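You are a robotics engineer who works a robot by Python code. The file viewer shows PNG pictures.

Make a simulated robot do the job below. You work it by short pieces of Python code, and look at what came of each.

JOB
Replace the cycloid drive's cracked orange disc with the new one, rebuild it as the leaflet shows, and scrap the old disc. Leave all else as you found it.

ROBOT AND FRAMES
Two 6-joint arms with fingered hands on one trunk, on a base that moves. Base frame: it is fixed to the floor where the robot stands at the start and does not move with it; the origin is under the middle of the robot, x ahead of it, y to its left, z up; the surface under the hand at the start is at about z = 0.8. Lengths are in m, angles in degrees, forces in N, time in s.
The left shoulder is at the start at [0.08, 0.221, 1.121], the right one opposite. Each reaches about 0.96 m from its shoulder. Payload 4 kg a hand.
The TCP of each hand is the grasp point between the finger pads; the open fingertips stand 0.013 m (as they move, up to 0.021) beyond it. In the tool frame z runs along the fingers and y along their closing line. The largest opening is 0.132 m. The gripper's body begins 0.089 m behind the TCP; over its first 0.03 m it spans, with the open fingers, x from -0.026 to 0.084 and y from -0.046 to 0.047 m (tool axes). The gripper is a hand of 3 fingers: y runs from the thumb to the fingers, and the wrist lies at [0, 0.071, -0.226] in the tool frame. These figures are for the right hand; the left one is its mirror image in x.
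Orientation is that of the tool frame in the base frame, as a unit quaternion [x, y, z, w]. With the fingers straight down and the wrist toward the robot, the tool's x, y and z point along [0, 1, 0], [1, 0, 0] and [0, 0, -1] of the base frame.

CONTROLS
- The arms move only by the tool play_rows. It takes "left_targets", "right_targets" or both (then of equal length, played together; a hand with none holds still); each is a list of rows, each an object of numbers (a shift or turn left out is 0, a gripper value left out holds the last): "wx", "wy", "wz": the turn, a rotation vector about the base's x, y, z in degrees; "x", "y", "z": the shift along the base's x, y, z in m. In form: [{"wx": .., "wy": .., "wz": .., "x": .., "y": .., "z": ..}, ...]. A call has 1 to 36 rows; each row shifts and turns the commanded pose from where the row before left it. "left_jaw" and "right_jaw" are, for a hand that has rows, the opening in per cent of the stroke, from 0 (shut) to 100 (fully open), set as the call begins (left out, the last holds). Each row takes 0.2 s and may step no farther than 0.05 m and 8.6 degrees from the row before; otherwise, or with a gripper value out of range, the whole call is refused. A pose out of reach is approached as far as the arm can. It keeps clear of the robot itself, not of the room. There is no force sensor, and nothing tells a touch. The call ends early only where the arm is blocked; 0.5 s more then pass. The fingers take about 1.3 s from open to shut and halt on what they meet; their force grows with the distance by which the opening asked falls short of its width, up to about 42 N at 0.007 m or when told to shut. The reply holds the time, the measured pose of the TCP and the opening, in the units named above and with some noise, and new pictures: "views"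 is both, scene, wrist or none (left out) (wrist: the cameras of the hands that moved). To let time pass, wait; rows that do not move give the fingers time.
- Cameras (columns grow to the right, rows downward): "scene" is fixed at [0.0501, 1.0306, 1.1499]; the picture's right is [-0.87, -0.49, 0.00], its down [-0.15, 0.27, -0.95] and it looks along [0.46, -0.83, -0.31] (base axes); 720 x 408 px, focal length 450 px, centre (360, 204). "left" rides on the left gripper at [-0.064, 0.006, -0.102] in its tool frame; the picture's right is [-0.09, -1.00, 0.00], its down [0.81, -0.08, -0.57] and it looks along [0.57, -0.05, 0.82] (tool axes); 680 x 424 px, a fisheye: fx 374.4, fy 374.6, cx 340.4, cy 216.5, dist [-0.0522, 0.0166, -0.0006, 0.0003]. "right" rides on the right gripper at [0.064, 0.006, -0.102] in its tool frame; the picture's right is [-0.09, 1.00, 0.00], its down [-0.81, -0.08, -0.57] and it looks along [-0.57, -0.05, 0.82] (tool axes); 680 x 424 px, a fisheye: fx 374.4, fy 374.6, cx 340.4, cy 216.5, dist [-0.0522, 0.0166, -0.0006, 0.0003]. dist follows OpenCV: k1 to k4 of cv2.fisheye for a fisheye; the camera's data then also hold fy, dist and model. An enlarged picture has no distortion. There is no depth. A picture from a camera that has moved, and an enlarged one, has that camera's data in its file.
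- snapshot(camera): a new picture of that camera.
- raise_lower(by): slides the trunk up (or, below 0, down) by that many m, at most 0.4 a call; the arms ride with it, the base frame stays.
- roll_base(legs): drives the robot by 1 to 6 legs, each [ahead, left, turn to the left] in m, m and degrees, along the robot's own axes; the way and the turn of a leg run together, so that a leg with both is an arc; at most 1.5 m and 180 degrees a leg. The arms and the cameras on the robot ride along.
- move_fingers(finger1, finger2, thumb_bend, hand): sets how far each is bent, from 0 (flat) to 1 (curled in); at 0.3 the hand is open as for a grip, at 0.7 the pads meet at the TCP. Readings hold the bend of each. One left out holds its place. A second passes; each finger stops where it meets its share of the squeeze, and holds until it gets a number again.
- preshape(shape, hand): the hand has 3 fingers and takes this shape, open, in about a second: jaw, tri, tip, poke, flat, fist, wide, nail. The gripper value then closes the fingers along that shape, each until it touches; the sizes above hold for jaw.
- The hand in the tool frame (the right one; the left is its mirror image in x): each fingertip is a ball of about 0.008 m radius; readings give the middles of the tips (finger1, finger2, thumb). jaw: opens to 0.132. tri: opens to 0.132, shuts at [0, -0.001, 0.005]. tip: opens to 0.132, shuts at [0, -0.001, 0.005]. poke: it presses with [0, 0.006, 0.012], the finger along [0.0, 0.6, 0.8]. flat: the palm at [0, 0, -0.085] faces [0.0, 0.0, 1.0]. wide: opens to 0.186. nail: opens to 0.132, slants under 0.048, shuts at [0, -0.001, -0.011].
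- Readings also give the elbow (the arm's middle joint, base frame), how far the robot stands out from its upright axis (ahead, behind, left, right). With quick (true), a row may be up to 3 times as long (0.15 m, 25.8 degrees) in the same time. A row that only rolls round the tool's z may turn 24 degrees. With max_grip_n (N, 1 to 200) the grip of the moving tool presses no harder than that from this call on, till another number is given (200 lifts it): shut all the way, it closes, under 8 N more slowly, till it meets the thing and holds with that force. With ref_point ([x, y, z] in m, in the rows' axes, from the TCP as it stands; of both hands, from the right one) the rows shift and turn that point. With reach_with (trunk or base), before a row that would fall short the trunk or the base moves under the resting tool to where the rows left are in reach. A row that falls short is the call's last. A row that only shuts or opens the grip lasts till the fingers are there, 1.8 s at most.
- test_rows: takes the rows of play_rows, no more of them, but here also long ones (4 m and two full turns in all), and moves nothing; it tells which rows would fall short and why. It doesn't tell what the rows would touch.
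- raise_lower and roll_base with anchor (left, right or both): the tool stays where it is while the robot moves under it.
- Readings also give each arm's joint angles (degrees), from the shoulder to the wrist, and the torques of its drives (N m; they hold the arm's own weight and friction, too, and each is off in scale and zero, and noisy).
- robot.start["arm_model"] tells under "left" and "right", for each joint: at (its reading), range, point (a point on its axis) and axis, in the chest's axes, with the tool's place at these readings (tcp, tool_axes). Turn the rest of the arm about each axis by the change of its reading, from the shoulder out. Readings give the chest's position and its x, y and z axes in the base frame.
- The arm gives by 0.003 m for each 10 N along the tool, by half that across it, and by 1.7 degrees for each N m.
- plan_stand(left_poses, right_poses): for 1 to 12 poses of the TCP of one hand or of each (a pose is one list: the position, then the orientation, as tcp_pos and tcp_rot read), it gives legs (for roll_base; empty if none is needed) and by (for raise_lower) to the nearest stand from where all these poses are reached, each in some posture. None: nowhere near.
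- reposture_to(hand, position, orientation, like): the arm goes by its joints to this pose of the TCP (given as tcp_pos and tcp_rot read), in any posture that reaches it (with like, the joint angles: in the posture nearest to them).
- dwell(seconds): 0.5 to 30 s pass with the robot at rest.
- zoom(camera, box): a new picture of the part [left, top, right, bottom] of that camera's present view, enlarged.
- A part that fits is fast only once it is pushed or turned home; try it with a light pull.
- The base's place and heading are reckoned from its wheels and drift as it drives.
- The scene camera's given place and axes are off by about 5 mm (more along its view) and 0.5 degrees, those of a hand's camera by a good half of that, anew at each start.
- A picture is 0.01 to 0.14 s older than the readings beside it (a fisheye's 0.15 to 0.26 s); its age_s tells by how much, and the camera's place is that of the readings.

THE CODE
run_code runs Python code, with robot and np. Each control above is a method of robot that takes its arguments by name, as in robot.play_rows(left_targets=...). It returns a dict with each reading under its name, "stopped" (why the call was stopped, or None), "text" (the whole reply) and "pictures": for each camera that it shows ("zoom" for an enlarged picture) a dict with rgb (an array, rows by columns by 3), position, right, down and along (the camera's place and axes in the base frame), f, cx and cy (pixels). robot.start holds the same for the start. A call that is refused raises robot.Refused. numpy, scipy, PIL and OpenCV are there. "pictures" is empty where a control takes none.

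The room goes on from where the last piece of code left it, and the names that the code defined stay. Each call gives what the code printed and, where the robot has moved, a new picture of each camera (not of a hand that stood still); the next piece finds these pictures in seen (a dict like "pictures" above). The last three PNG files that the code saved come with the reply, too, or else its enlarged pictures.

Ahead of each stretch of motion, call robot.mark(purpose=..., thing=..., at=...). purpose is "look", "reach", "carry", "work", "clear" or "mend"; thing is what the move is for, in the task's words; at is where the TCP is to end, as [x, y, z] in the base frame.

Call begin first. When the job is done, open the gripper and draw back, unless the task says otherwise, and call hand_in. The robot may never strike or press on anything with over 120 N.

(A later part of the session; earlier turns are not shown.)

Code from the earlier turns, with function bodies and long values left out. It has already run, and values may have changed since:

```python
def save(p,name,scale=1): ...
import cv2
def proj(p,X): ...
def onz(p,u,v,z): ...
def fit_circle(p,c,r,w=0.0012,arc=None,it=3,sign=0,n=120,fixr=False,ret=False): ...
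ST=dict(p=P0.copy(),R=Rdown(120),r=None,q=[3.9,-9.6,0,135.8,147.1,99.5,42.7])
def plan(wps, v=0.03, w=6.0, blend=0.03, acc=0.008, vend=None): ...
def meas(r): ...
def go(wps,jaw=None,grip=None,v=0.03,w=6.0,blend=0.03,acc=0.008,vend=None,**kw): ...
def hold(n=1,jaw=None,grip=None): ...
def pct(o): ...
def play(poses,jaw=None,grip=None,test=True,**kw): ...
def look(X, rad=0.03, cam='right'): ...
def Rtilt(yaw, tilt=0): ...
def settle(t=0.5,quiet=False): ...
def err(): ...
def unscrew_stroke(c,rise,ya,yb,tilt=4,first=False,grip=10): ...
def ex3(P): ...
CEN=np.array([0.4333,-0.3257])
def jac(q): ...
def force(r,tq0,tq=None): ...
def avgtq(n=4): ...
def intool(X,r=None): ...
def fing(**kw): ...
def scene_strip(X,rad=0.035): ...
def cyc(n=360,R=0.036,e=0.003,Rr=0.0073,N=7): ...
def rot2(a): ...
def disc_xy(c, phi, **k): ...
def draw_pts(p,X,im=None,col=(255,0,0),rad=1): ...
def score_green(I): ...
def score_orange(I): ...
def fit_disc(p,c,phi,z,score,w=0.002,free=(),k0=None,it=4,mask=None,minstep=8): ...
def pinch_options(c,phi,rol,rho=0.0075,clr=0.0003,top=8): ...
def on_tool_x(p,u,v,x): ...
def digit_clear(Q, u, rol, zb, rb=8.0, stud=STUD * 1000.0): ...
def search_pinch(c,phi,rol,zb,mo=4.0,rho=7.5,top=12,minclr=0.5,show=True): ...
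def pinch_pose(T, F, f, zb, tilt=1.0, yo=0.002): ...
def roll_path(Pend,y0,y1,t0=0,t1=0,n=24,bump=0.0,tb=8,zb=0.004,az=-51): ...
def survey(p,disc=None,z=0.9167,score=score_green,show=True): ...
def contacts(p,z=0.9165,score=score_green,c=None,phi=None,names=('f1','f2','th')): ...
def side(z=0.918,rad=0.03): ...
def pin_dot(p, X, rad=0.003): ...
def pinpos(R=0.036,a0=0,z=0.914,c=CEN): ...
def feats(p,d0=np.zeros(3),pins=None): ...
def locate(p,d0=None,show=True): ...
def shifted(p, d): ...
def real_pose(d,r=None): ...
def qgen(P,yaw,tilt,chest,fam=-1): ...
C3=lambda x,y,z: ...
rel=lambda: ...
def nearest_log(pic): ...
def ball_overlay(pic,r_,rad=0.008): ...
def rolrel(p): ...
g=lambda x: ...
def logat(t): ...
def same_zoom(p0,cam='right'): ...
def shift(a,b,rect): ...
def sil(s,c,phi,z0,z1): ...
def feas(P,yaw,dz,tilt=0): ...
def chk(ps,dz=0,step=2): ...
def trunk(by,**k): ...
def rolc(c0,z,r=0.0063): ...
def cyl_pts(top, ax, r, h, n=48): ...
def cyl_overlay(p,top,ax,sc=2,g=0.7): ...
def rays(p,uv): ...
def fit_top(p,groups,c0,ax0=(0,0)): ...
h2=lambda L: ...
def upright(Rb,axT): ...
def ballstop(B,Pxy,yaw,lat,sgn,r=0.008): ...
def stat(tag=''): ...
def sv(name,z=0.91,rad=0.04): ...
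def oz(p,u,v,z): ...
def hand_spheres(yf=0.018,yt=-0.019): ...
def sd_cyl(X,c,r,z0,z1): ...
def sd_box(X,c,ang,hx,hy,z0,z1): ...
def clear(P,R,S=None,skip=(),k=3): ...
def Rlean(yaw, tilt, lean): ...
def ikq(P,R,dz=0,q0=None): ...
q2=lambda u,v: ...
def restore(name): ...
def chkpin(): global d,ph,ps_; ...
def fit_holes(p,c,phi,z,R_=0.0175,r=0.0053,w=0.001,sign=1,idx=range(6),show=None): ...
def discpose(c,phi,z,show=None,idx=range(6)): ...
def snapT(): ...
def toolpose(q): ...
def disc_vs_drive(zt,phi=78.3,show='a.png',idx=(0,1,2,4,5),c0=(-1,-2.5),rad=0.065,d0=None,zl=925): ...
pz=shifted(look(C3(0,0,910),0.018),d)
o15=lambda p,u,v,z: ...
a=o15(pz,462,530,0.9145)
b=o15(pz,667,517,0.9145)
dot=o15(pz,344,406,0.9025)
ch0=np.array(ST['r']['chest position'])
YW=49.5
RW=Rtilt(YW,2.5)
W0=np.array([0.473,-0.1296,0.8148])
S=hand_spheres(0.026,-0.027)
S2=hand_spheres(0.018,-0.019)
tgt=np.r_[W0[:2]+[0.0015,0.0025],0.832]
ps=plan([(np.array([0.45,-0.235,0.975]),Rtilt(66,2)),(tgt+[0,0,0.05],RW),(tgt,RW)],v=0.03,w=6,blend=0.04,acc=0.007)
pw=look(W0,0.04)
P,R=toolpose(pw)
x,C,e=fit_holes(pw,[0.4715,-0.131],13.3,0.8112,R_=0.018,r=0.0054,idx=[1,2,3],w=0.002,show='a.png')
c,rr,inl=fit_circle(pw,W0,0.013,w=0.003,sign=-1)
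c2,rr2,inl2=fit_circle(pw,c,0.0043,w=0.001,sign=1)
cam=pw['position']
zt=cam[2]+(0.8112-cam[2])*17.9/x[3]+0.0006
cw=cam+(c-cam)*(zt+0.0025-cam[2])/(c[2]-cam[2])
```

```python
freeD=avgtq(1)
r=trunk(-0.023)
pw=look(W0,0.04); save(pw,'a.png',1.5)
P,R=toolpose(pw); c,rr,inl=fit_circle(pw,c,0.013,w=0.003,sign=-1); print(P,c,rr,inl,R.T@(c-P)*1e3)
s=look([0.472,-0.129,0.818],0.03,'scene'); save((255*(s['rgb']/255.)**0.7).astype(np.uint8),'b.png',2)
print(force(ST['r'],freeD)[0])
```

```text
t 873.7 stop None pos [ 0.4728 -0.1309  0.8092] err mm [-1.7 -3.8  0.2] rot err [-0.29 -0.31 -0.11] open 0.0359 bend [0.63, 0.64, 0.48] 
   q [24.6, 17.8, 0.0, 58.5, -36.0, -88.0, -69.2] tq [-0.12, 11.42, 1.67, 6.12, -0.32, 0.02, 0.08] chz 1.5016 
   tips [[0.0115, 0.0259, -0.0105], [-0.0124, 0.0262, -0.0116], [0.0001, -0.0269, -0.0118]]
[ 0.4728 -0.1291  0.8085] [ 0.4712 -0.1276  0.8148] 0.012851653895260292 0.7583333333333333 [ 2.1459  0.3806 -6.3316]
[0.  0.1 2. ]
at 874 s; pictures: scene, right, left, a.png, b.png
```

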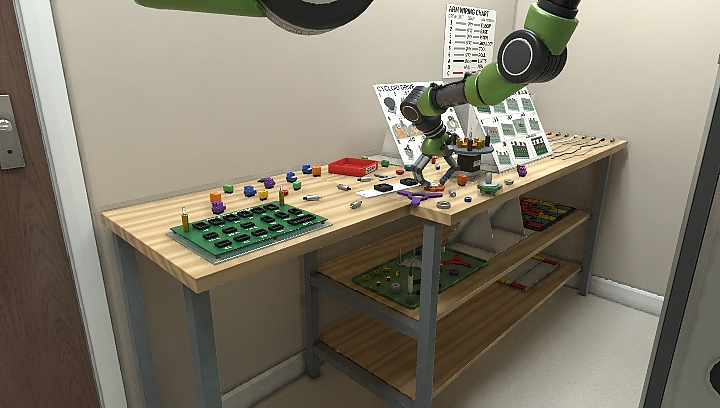

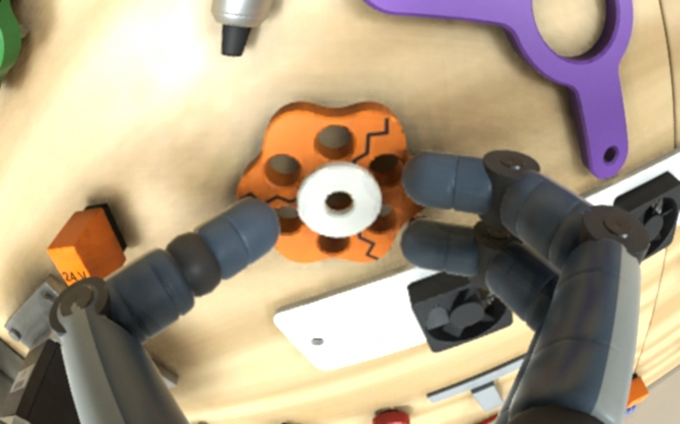

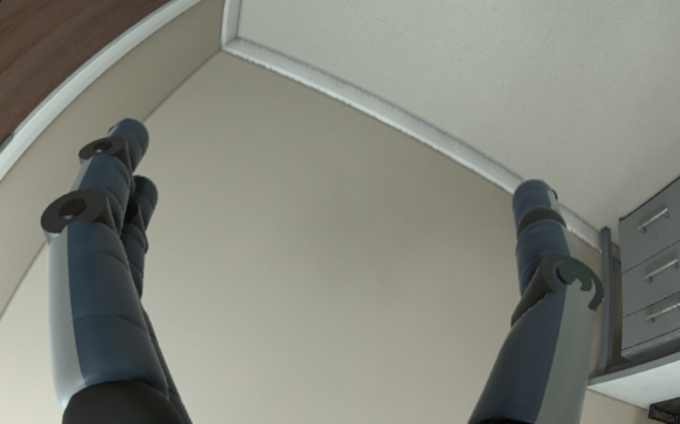

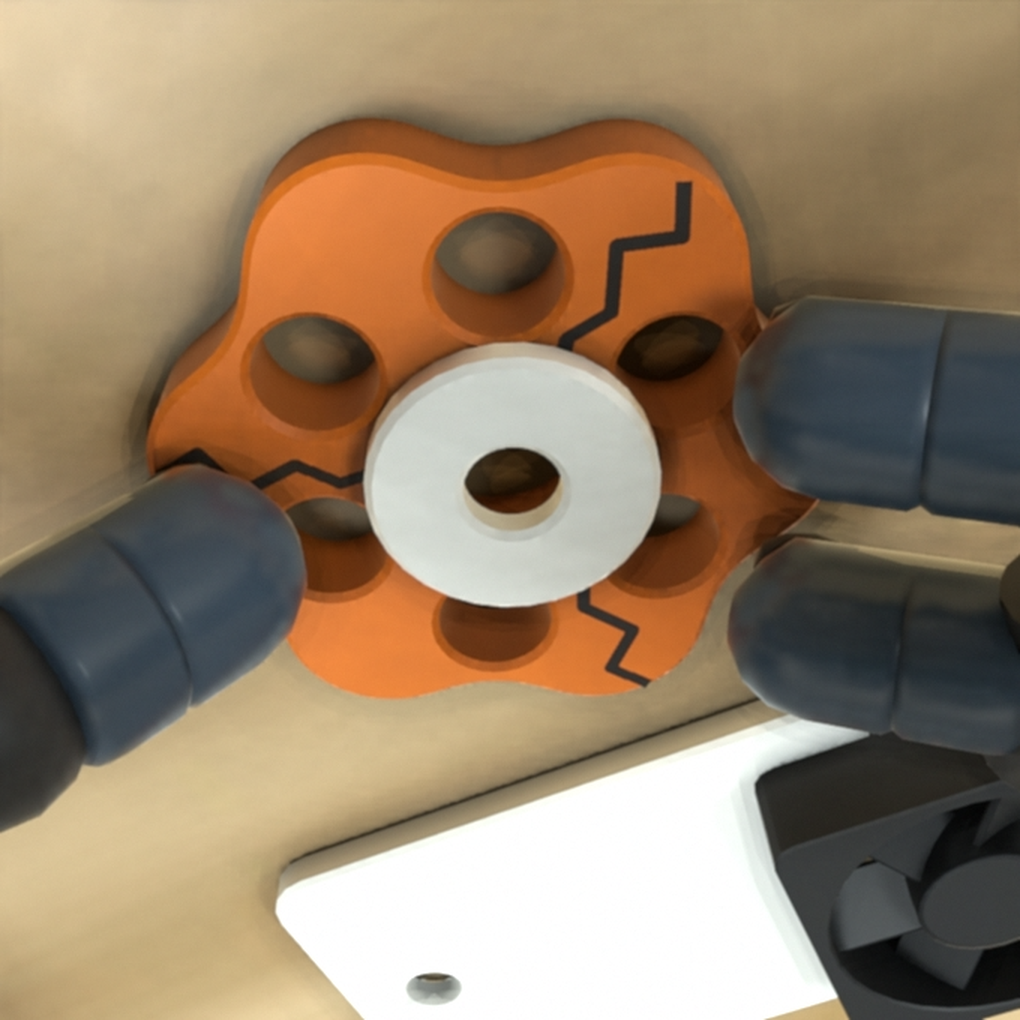

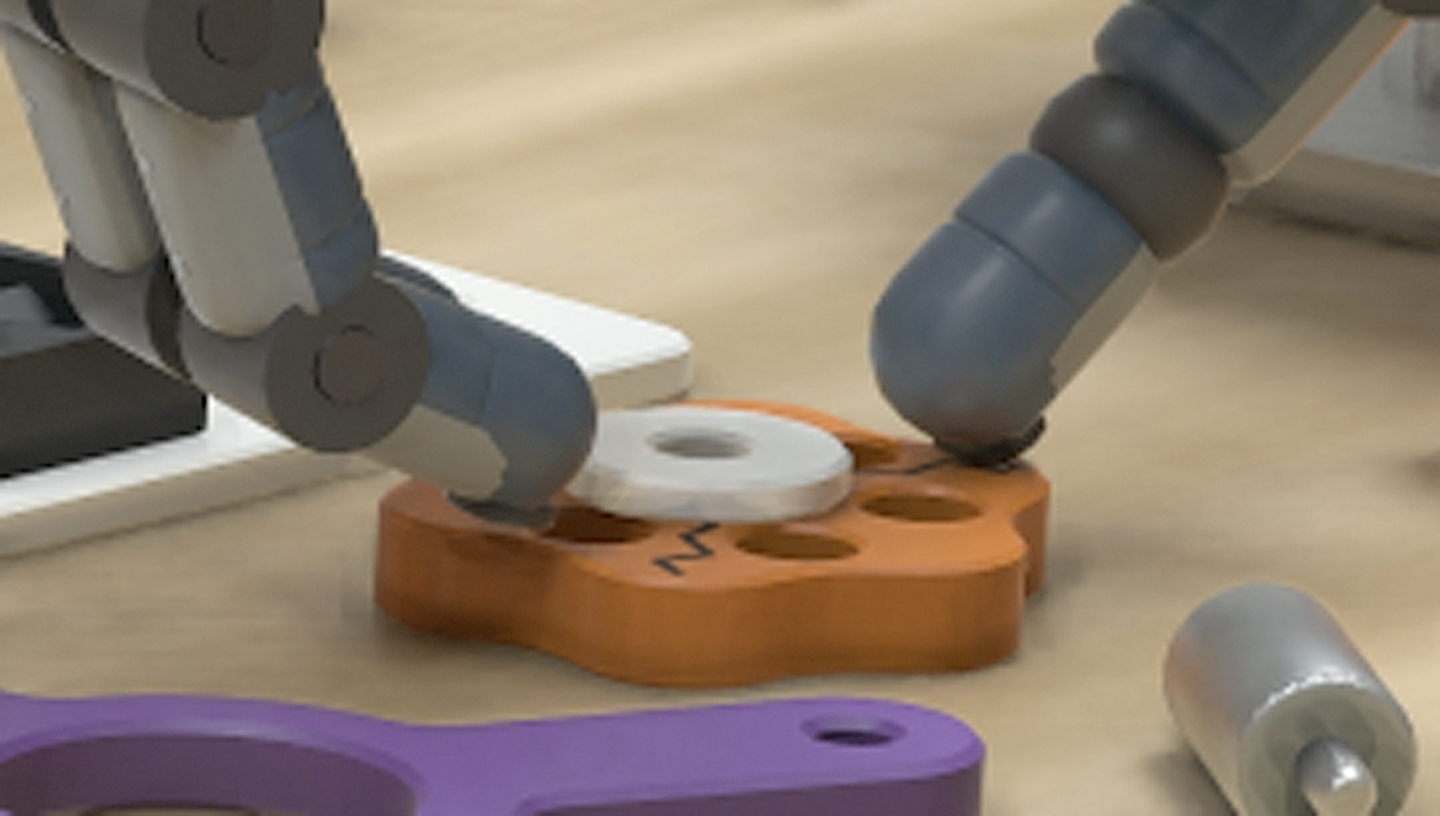

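```python
r=hold(1,jaw=0,grip=5)
r=settle()
pw=look(W0,0.03); save(pw,'a.png',1.5)
s=look([0.472,-0.129,0.818],0.03,'scene'); save((255*(s['rgb']/255.)**0.7).astype(np.uint8),'b.png',2)
```

```text
t 875.5 stop None pos [ 0.4729 -0.131   0.8091] err mm [-1.6 -3.9  0.1] rot err [-0.29 -0.31 -0.11] open 0.0151 bend [0.74, 0.74, 0.48] 
   q [24.6, 17.8, 0.0, 58.5, -36.0, -88.0, -69.2] tq [-0.23, 10.44, 1.64, 6.5, -0.27, 0.01, 0.0] chz 1.5016 
   tips [[0.0113, 0.0091, -0.0106], [-0.0125, 0.0092, -0.0108], [-0.0001, -0.021, -0.013]]
t 876.0 stop None pos [ 0.4728 -0.1308  0.809 ] err mm [-1.7 -3.7  0. ] rot err [-0.29 -0.31 -0.11] open 0.0149 bend [0.74, 0.74, 0.48] 
   q [24.6, 17.8, 0.0, 58.5, -36.0, -88.0, -69.2] tq [-0.09, 10.82, 1.2, 6.83, -0.2, 0.13, 0.1] chz 1.5016 
   tips [[0.0113, 0.0091, -0.0106], [-0.0125, 0.0092, -0.0108], [-0.0001, -0.021, -0.013]]
at 876 s; pictures: scene, right, a.png, b.png
```

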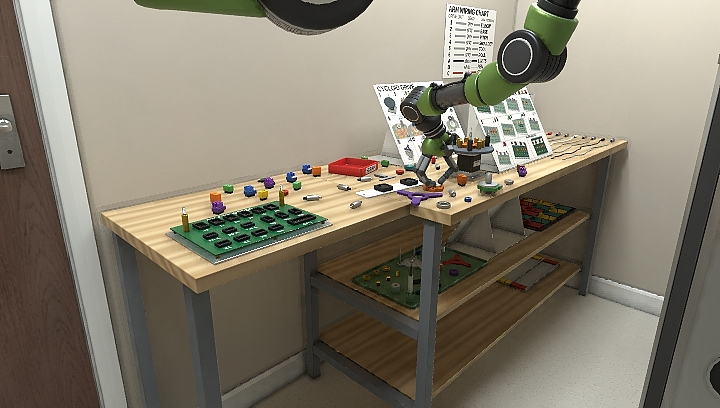

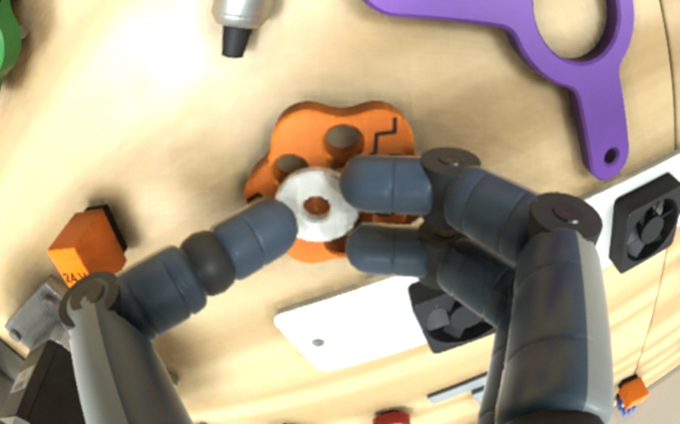

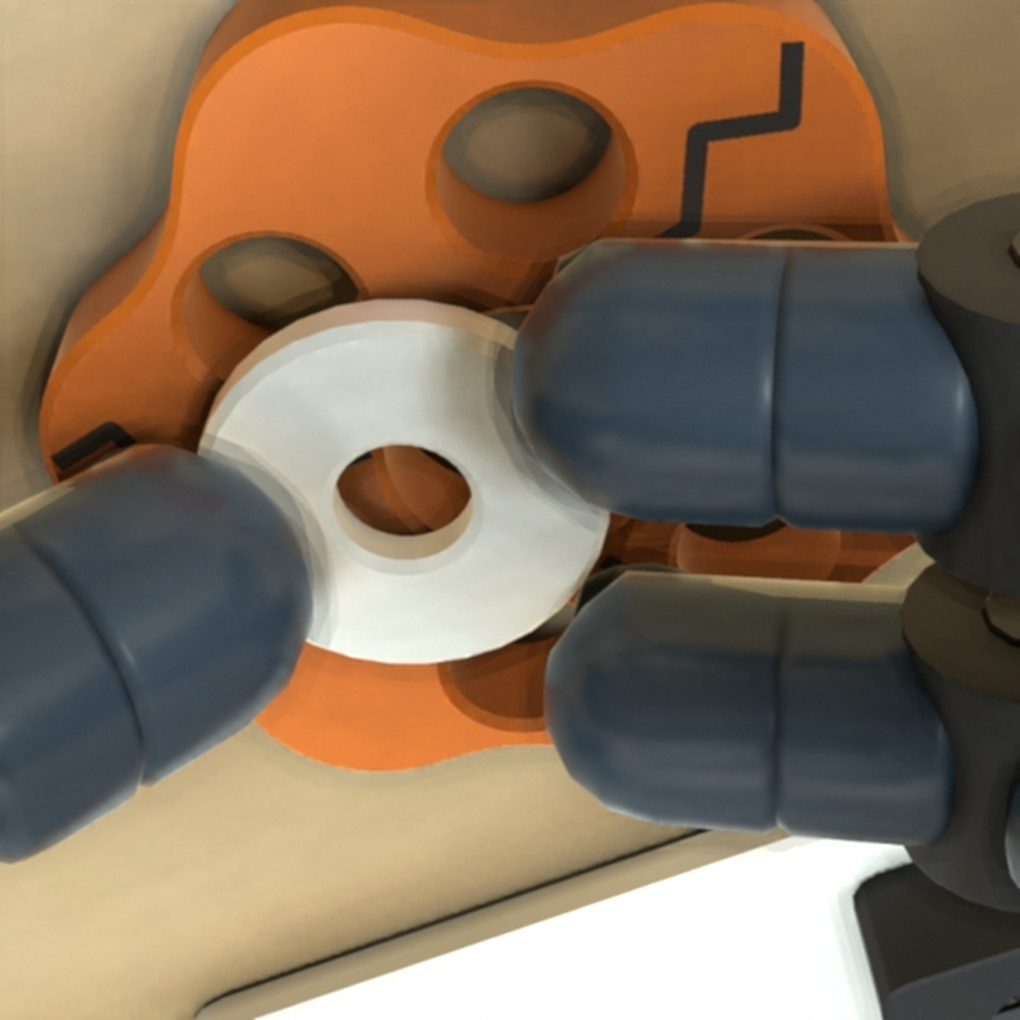

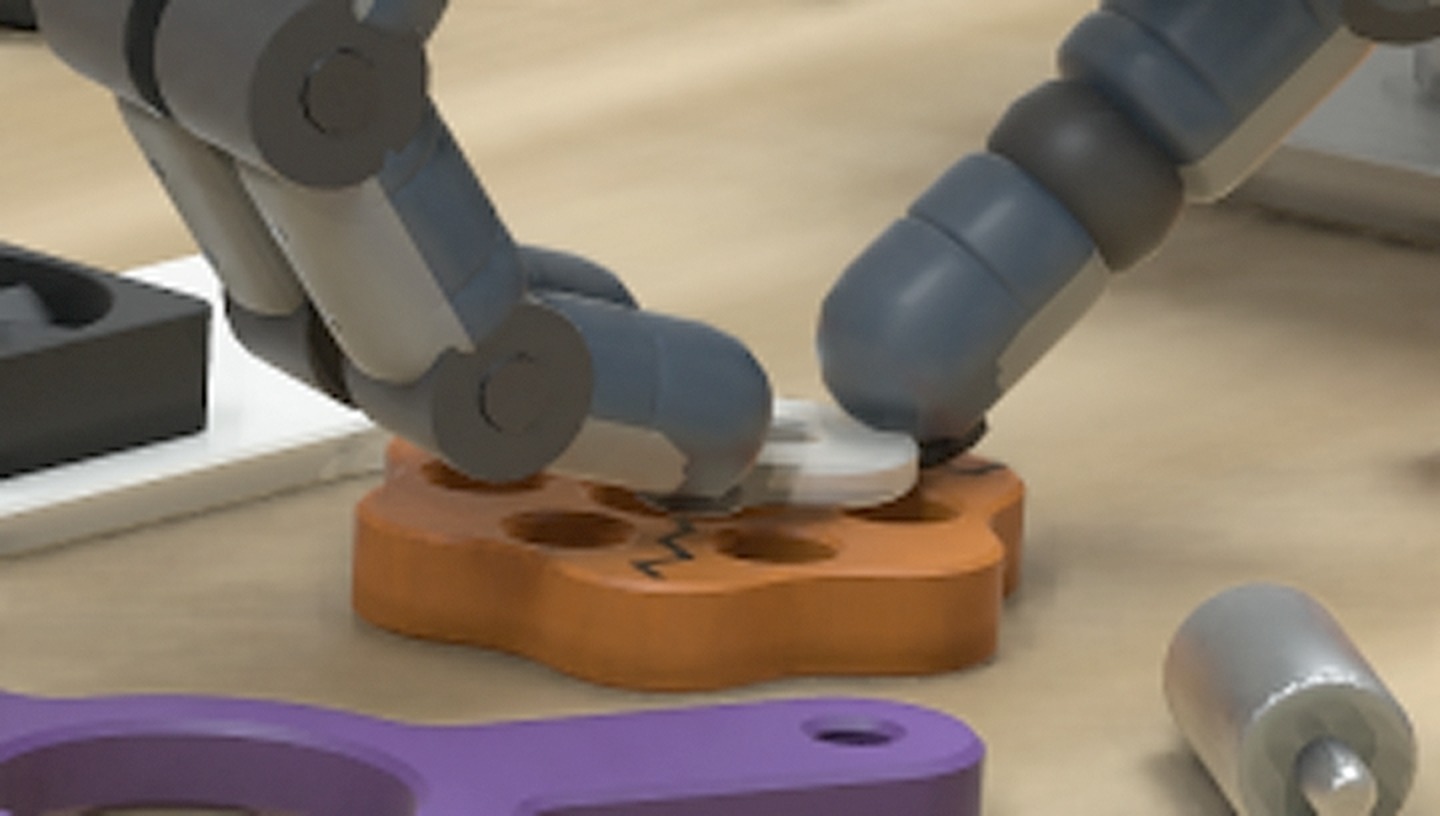

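```python
robot.mark(purpose='carry',thing='white washer',at=list(map(float,C3(4,4,908))))
r=go([(ST['p']+[0,0,0.03],None)],v=0.008,acc=0.004)
P,R=meas(ST['r'])
pw=look(P+R@np.array([0,-0.006,-0.005]),0.022); save(pw,'a.png',1.5)
s=look(P+[0,0,0.005],0.03,'scene'); save((255*(s['rgb']/255.)**0.7).astype(np.uint8),'b.png',2)
```

```text
t 877.4 stop None pos [ 0.4732 -0.1288  0.8385] err mm [-1.3 -1.7 -0.5] rot err [-0.29 -0.31 -0.  ] open 0.0145 bend [0.74, 0.74, 0.48] 
   q [24.6, 16.1, 0.0, 66.1, -36.0, -92.7, -72.6] tq [-0.64, 10.99, 1.6, 7.75, -0.45, -0.07, 0.03] chz 1.5016 
   tips [[0.0113, 0.0091, -0.0106], [-0.0119, 0.0075, -0.0109], [-0.0001, -0.021, -0.013]]
at 877 s; pictures: scene, right, a.png, b.png
```

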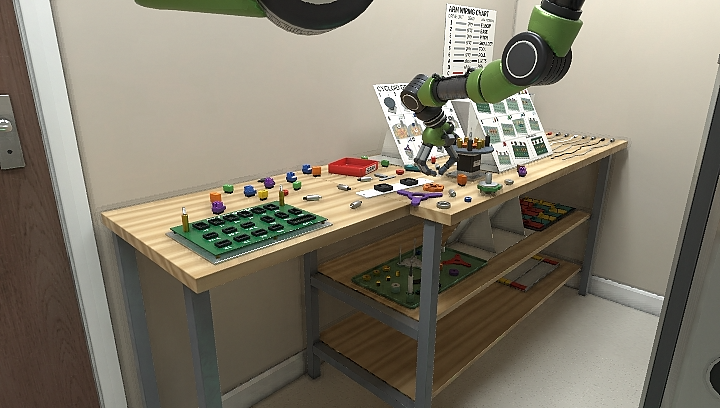

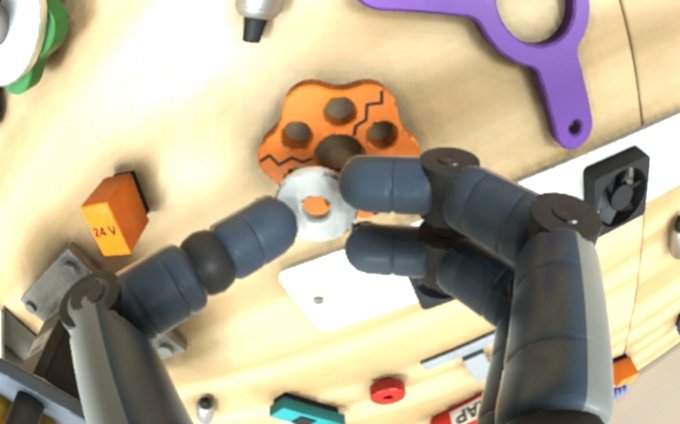

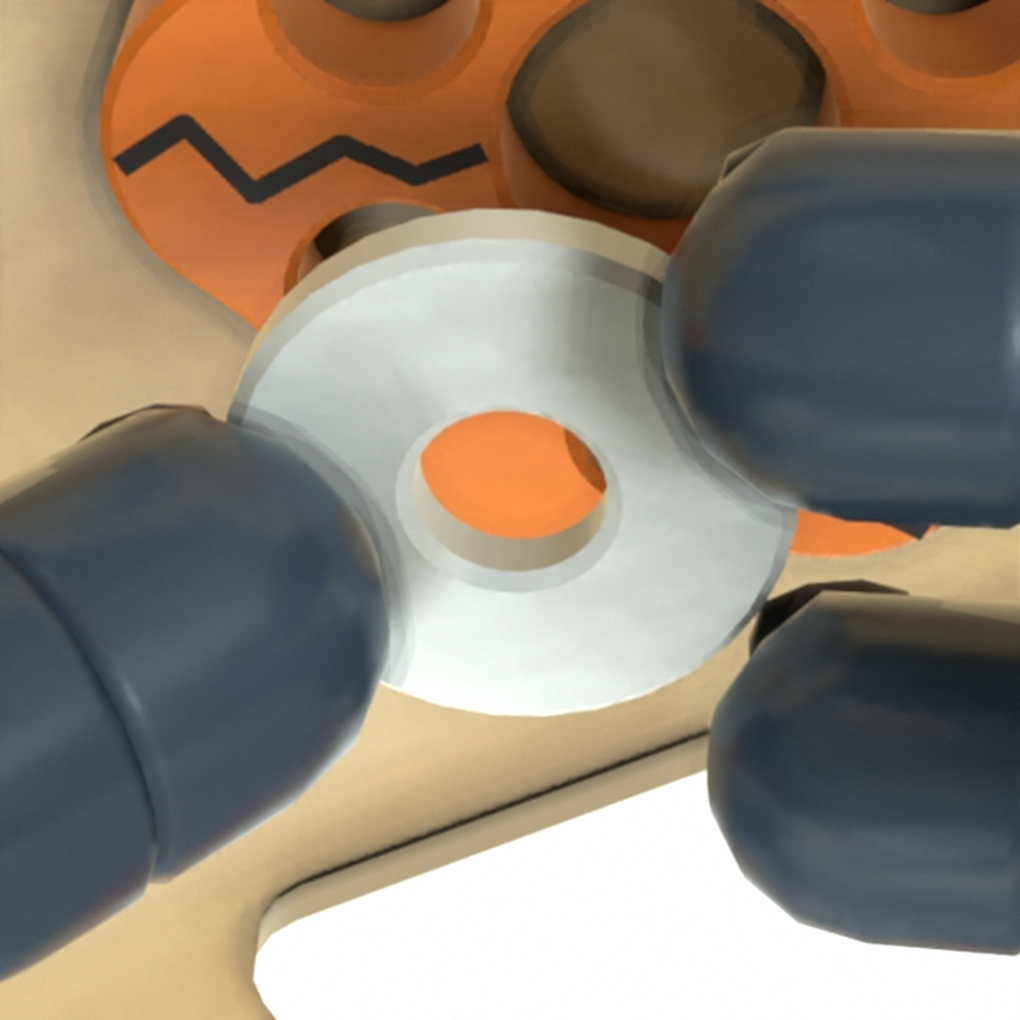

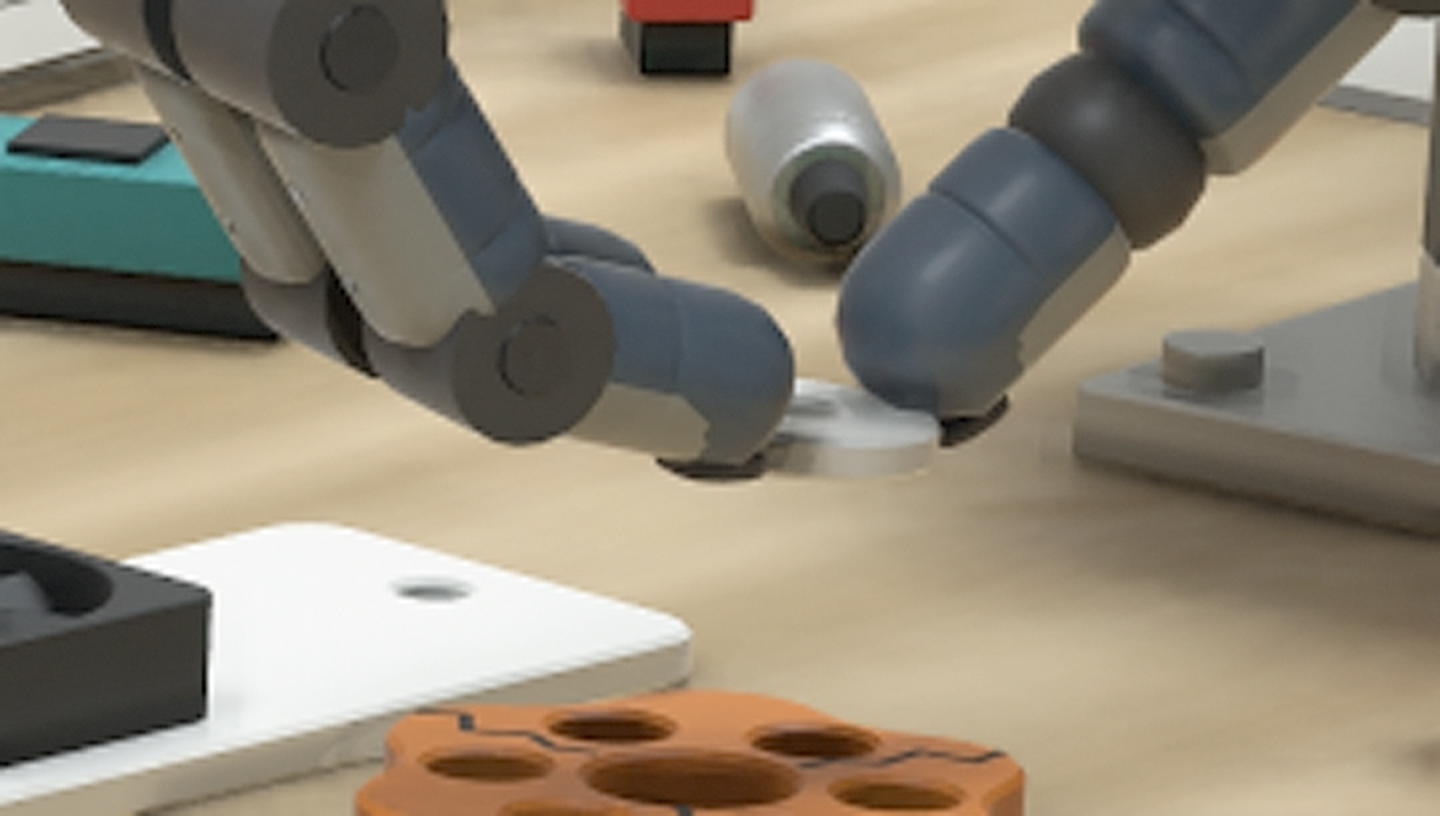

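```python
h15=lambda L: (np.array(L,float)+.5)/1.5-.5
P,R=toolpose(pw)
outer=h15([(243,400),(290,312),(380,260),(500,238),(600,254),(660,283),(795,530),(770,590),(735,638),(660,688),(560,715),(470,712),(400,690)])
inner=h15([(412,478),(425,525),(470,560),(520,571),(570,557),(604,515),(606,490),(590,440),(550,416),(505,410),(460,419),(428,445)])
for r_in in (0.00425,):
    c,ax,f=fit_top(pw,[(0.013,0,outer),(r_in,0,inner)],P+R@np.array([0,-0.006,-0.005])); print(R.T@(c-P)*1e3,R.T@ax,ax,np.abs(f).round(2))
WT=R.T@(c-P)
S2=hand_spheres(0.0085,-0.021); S3=hand_spheres(0.012,-0.0245)
for yaw in [10,20,30,40,49.5,60,65,70,77,85,90,100,110]:
    Rr=Rtilt(yaw,2.5); o=[]
    for zc in (912,910,908):
        Pp=C3(0,0,zc+2.4)-Rr@WT; o.append((clear(Pp,Rr,S2,skip=('shaft',),k=1)[0],clear(Pp,Rr,S3,skip=('shaft',),k=1)[0]))
    print(yaw,o)
```

```text
[ 0.0971 -6.952  -4.8908] [-0.0012  0.0345  0.9994] [ 0.0568  0.0517 -0.997 ] [0.36 0.05 0.1  0.03 0.01 0.14 0.02 0.08 0.01 0.03 0.01 0.04 0.1  0.26
 0.19 0.07 0.13 0.12 0.1  0.06 0.4  0.28 0.14 0.18 0.15]
10 [((1.0, 'rol3'), (-0.2, 'rol3')), ((-0.2, 'rol3'), (-1.6, 'rol3')), ((-1.6, 'rol3'), (-2.8, 'rol4'))]
20 [((0.7, 'rol3'), (-1.0, 'rol3')), ((-1.0, 'rol3'), (-2.7, 'rol3')), ((-2.7, 'rol3'), (-4.1, 'rol3'))]
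30 [((0.6, 'rol4'), (-1.0, 'rol4')), ((-0.9, 'rol4'), (-2.7, 'rol4')), ((-2.6, 'rol4'), (-4.0, 'rol4'))]
40 [((0.7, 'studC'), (-1.0, 'studC')), ((-1.1, 'studC'), (-2.5, 'studC')), ((-2.8, 'studC'), (-3.9, 'studC'))]
49.5 [((0.6, 'studC'), (-1.1, 'studC')), ((-1.2, 'studC'), (-2.7, 'studC')), ((-2.9, 'studC'), (-4.0, 'studC'))]
60 [((1.2, 'rol2'), (0.1, 'rol2')), ((0.0, 'rol2'), (-1.3, 'rol2')), ((-1.3, 'rol2'), (-2.5, 'rol3'))]
65 [((0.8, 'rol2'), (-0.6, 'rol2')), ((-0.5, 'rol2'), (-2.2, 'rol2')), ((-2.2, 'rol2'), (-3.4, 'rol2'))]
70 [((0.7, 'rol2'), (-1.0, 'rol2')), ((-0.9, 'rol2'), (-2.7, 'rol2')), ((-2.7, 'rol2'), (-4.0, 'rol2'))]
77 [((0.7, 'rol3'), (-1.1, 'rol3')), ((-1.0, 'rol3'), (-2.8, 'rol3')), ((-2.8, 'rol3'), (-4.2, 'rol3'))]
85 [((0.7, 'rol3'), (-0.7, 'rol3')), ((-0.6, 'rol3'), (-2.3, 'rol3')), ((-2.3, 'rol3'), (-3.6, 'rol3'))]
90 [((1.1, 'rol3'), (0.0, 'rol3')), ((-0.1, 'rol3'), (-1.4, 'rol3')), ((-1.4, 'rol3'), (-2.5, 'rol2'))]
100 [((2.8, 'rol3'), (2.0, 'rol3')), ((1.9, 'rol3'), (1.4, 'rol3')), ((1.2, 'rol3'), (0.8, 'rol2'))]
110 [((1.4, 'rol1'), (0.4, 'rol1')), ((0.2, 'rol1'), (-1.0, 'rol1')), ((-0.9, 'rol1'), (-2.1, 'rol2'))]
at 877 s; pictures: none, as the robot has not moved
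```

```python
YW2=100; RW2=Rtilt(YW2,2.5)
OFF=np.array([0.0018,0.003,0.0])
tgt=C3(0,0,929)-RW2@WT+OFF
ps=plan([(np.array([0.470,-0.16,0.975]),Rtilt(62,2.5)),(np.r_[tgt[:2],0.975],RW2),(tgt,RW2)],v=0.028,w=6,blend=0.035,acc=0.006,vend=0.004)
print(len(ps),chk(ps),sorted(clear(P,R,S2,k=1)[0] for P,R in ps)[:4])
r=play(ps)
r=settle()
def washer_vs(show='a.png',z0=0.929):
    p=look(C3(0,0,925),0.065); d=locate(p); q=shifted(p,d)
    P,R=toolpose(p); c=P+R@WT-d
    print('washer rel',((c-np.r_[CEN,0])*1e3).round(2))
    pz=shifted(look(C3(0,0,1e3*(c[2]+0.916)/2),0.024),d)
    im=np.ascontiguousarray(cv2.resize(pz['rgb'],None,fx=1.5,fy=1.5,interpolation=cv2.INTER_CUBIC)); t=np.linspace(0,2*np.pi,50)
    for cc,r_,col in [(c,0.013,(0,0,255)),(c,0.00425,(0,0,255)),(C3(0,0,915),0.004,(0,160,0))]:
        for u,v in proj(pz,np.c_[cc[0]+r_*np.cos(t),cc[1]+r_*np.sin(t),np.full(50,cc[2])]): cv2.circle(im,(int(u*1.5+.75),int(v*1.5+.75)),1,col,-1)
    save(im,show); return c
c=washer_vs(); im=sv('b.png',0.92,0.04)
```

```text
19 [(66, -93, 0.0), (71, -95, 0.0), (80, -98, 0.0), (88, -100, 0.0), (89, -93, 0.0), (88, -83, 0.0), (84, -74, 0.0), (80, -68, 0.0), (76, -64, 0.0), (74, -63, 0.0), (74, -63, 0.0)] [(8.1, 'studA'), (9.2, 'studA'), (12.3, 'studA'), (19.6, 'studA')]
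t 881.8 stop None pos [ 0.4307 -0.319   0.9235] err mm [-3.3 -3.4 -0.9] rot err [ 0.06 -0.33  0.09] open 0.0139 bend [0.74, 0.74, 0.48] 
   q [47.6, 19.6, 0.0, 75.3, -20.9, -63.3, -143.6] tq [-0.26, 14.16, 1.29, 7.86, -0.29, 0.56, 0.13] chz 1.502 
   tips [[0.0116, 0.0092, -0.0099], [-0.0116, 0.0082, -0.0107], [-0.0001, -0.021, -0.013]]
t 882.3 stop None pos [ 0.4319 -0.3194  0.922 ] err mm [-2.1 -3.8 -2.4] rot err [ 0.06 -0.33  0.09] open 0.0139 bend [0.74, 0.74, 0.48] 
   q [47.6, 19.8, 0.0, 75.1, -20.9, -63.2, -143.6] tq [-0.11, 13.75, 1.72, 8.32, -0.32, 0.55, 0.1] chz 1.502 
   tips [[0.0116, 0.0092, -0.0099], [-0.0116, 0.0082, -0.0107], [-0.0001, -0.021, -0.013]]
locate [-0.67 -0.74  0.69] ['p0', 'p1', 'p4', 'p6', 's0', 's2'] rms 0.08
washer rel [  1.64   0.59 926.78]
at 882 s; pictures: scene, right, a.png, b.png
```

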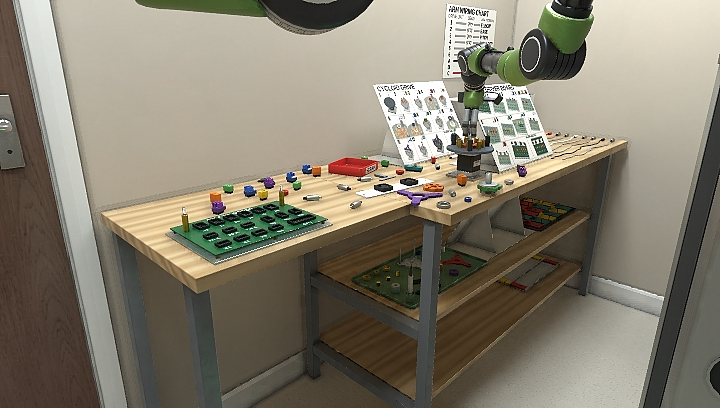

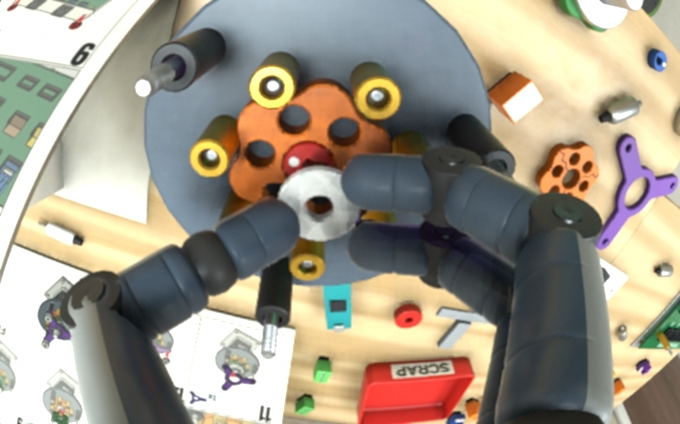

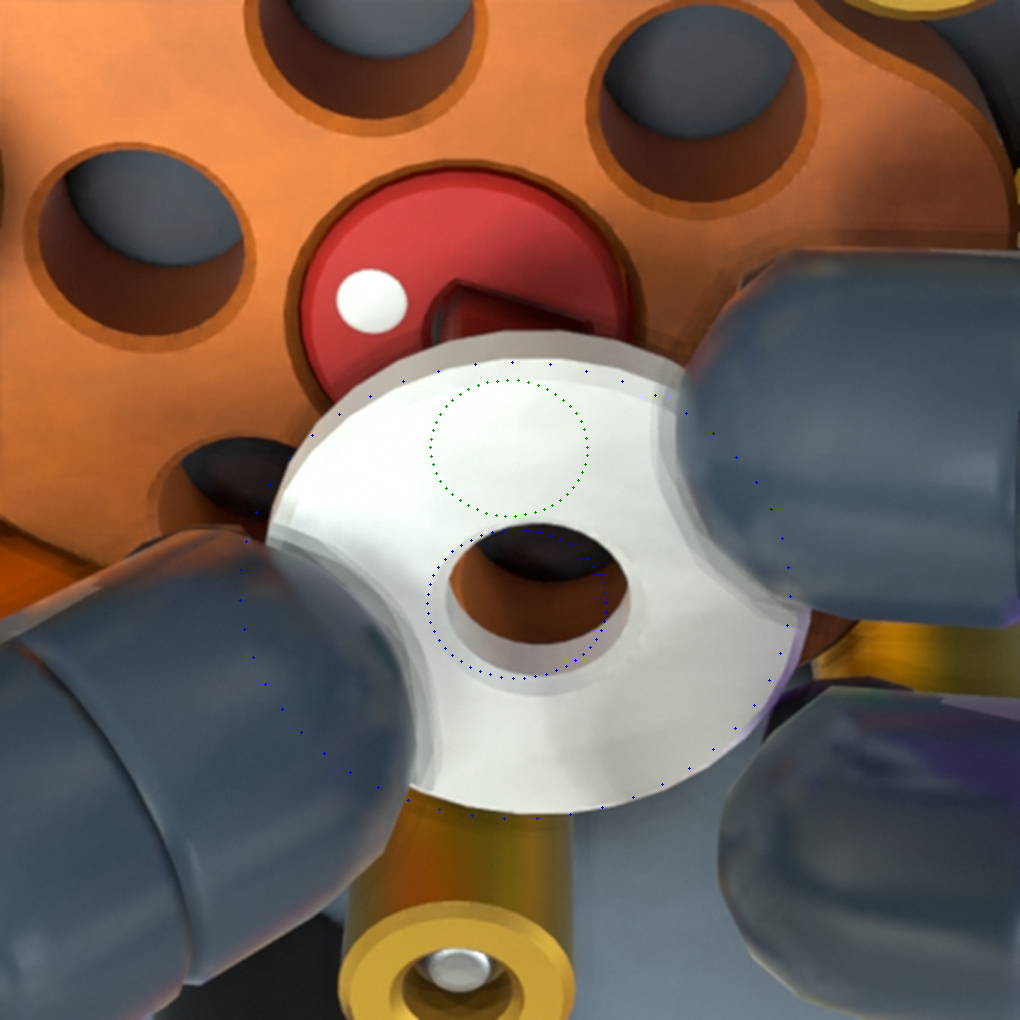

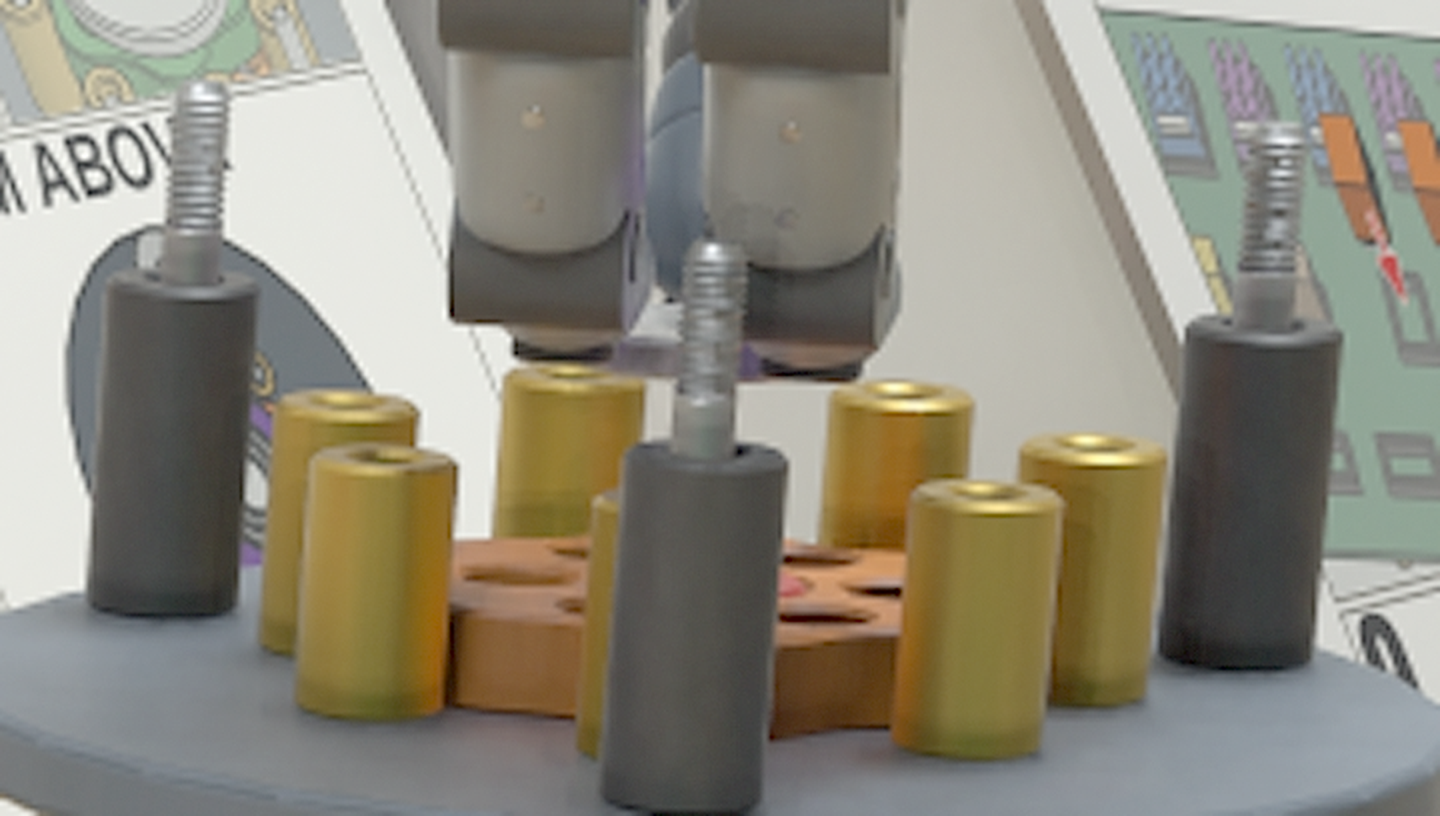

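```python
WT=WT+[0.0002,0.0011,0]
r=go([(ST['p']+[-0.0012,-0.0013,-0.004],None)],v=0.003,acc=0.002)
r=settle()
c=washer_vs()
```

```text
t 883.4 stop None pos [ 0.4304 -0.3194  0.9197] err mm [-2.4 -2.5 -0.7] rot err [ 0.06 -0.33  0.09] open 0.0136 bend [0.74, 0.74, 0.48] 
   q [47.9, 19.7, 0.0, 74.8, -20.8, -62.8, -143.7] tq [-0.2, 13.63, 1.49, 8.01, -0.28, 0.69, 0.12] chz 1.502 
   tips [[0.0116, 0.0092, -0.0099], [-0.0116, 0.0082, -0.0107], [-0.0001, -0.021, -0.013]]
t 883.9 stop None pos [ 0.4308 -0.3191  0.9193] err mm [-2.  -2.2 -1.1] rot err [ 0.06 -0.33  0.09] open 0.0136 bend [0.74, 0.74, 0.48] 
   q [47.8, 19.7, 0.0, 74.7, -20.8, -62.8, -143.6] tq [-0.13, 13.5, 1.65, 8.27, -0.24, 0.55, 0.09] chz 1.502 
   tips [[0.0116, 0.0092, -0.0099], [-0.0116, 0.0082, -0.0107], [-0.0001, -0.021, -0.013]]
locate [ 0.37  1.31 -0.77] ['p0', 'p1', 'p4', 'p6', 's2'] rms 0.07
washer rel [ -0.11   1.03 924.56]
at 884 s; pictures: scene, a.png
```

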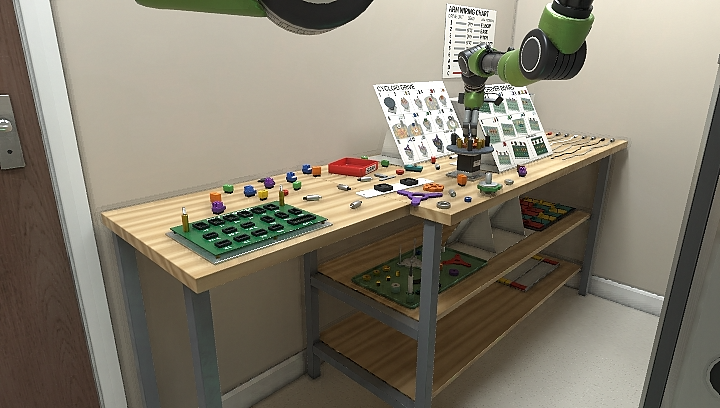

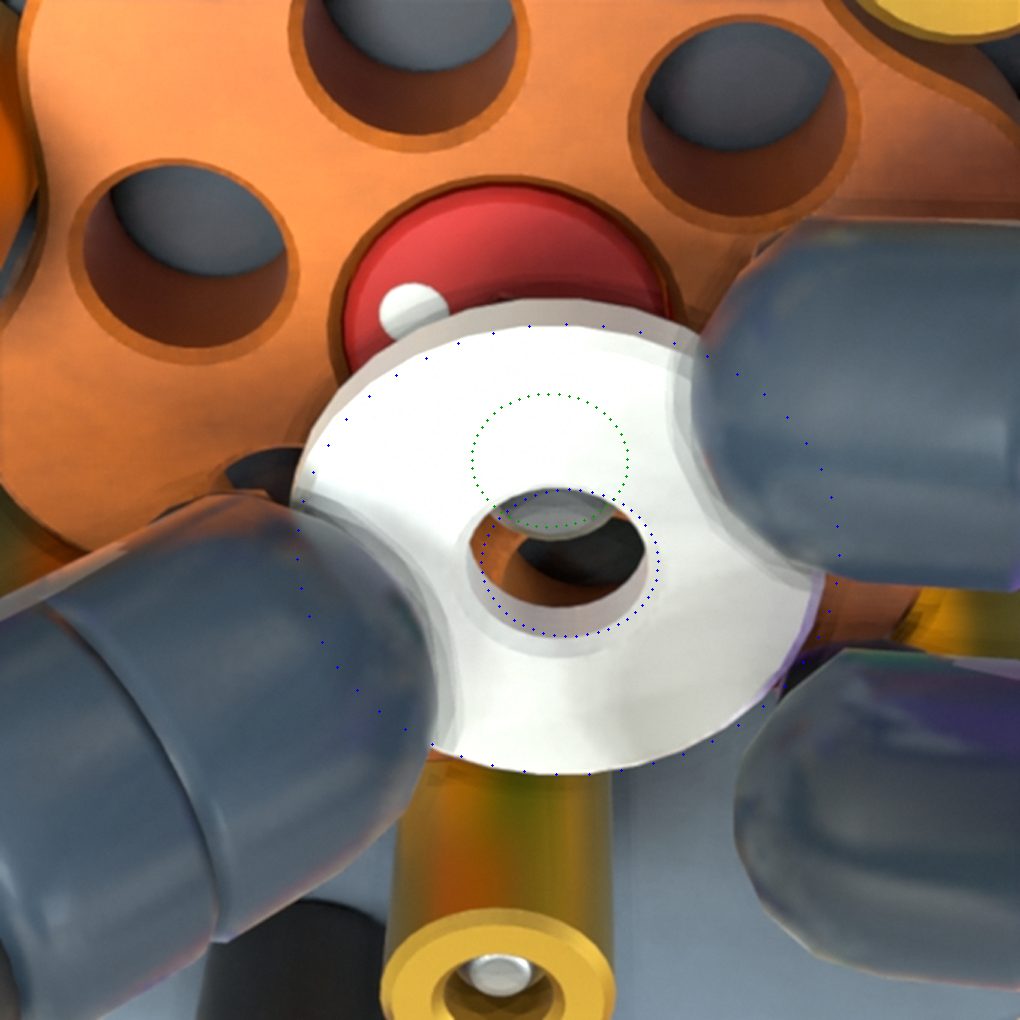

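```python
WT=WT-[0.0001,0.0007,0]
r=trunk(-0.010)
c=washer_vs(); im=sv('b.png',0.92,0.04)
```

```text
t 884.8 stop None pos [ 0.4306 -0.3185  0.9104] err mm [-2.2 -1.6 -0. ] rot err [ 0.06 -0.33  0.09] open 0.0136 bend [0.74, 0.74, 0.48] 
   q [47.8, 19.7, 0.0, 74.9, -20.8, -62.9, -143.7] tq [0.1, 13.07, 1.55, 7.75, -0.27, 0.55, 0.06] chz 1.4919 
   tips [[0.0116, 0.0092, -0.0099], [-0.0116, 0.0082, -0.0107], [-0.0001, -0.021, -0.013]]
locate [-0.14  0.17 -0.19] ['p0', 'p3', 'p4', 'p6', 's0', 's2'] rms 0.08
washer rel [  0.42   0.23 914.62]
at 885 s; pictures: scene, right, left, a.png, b.png
```

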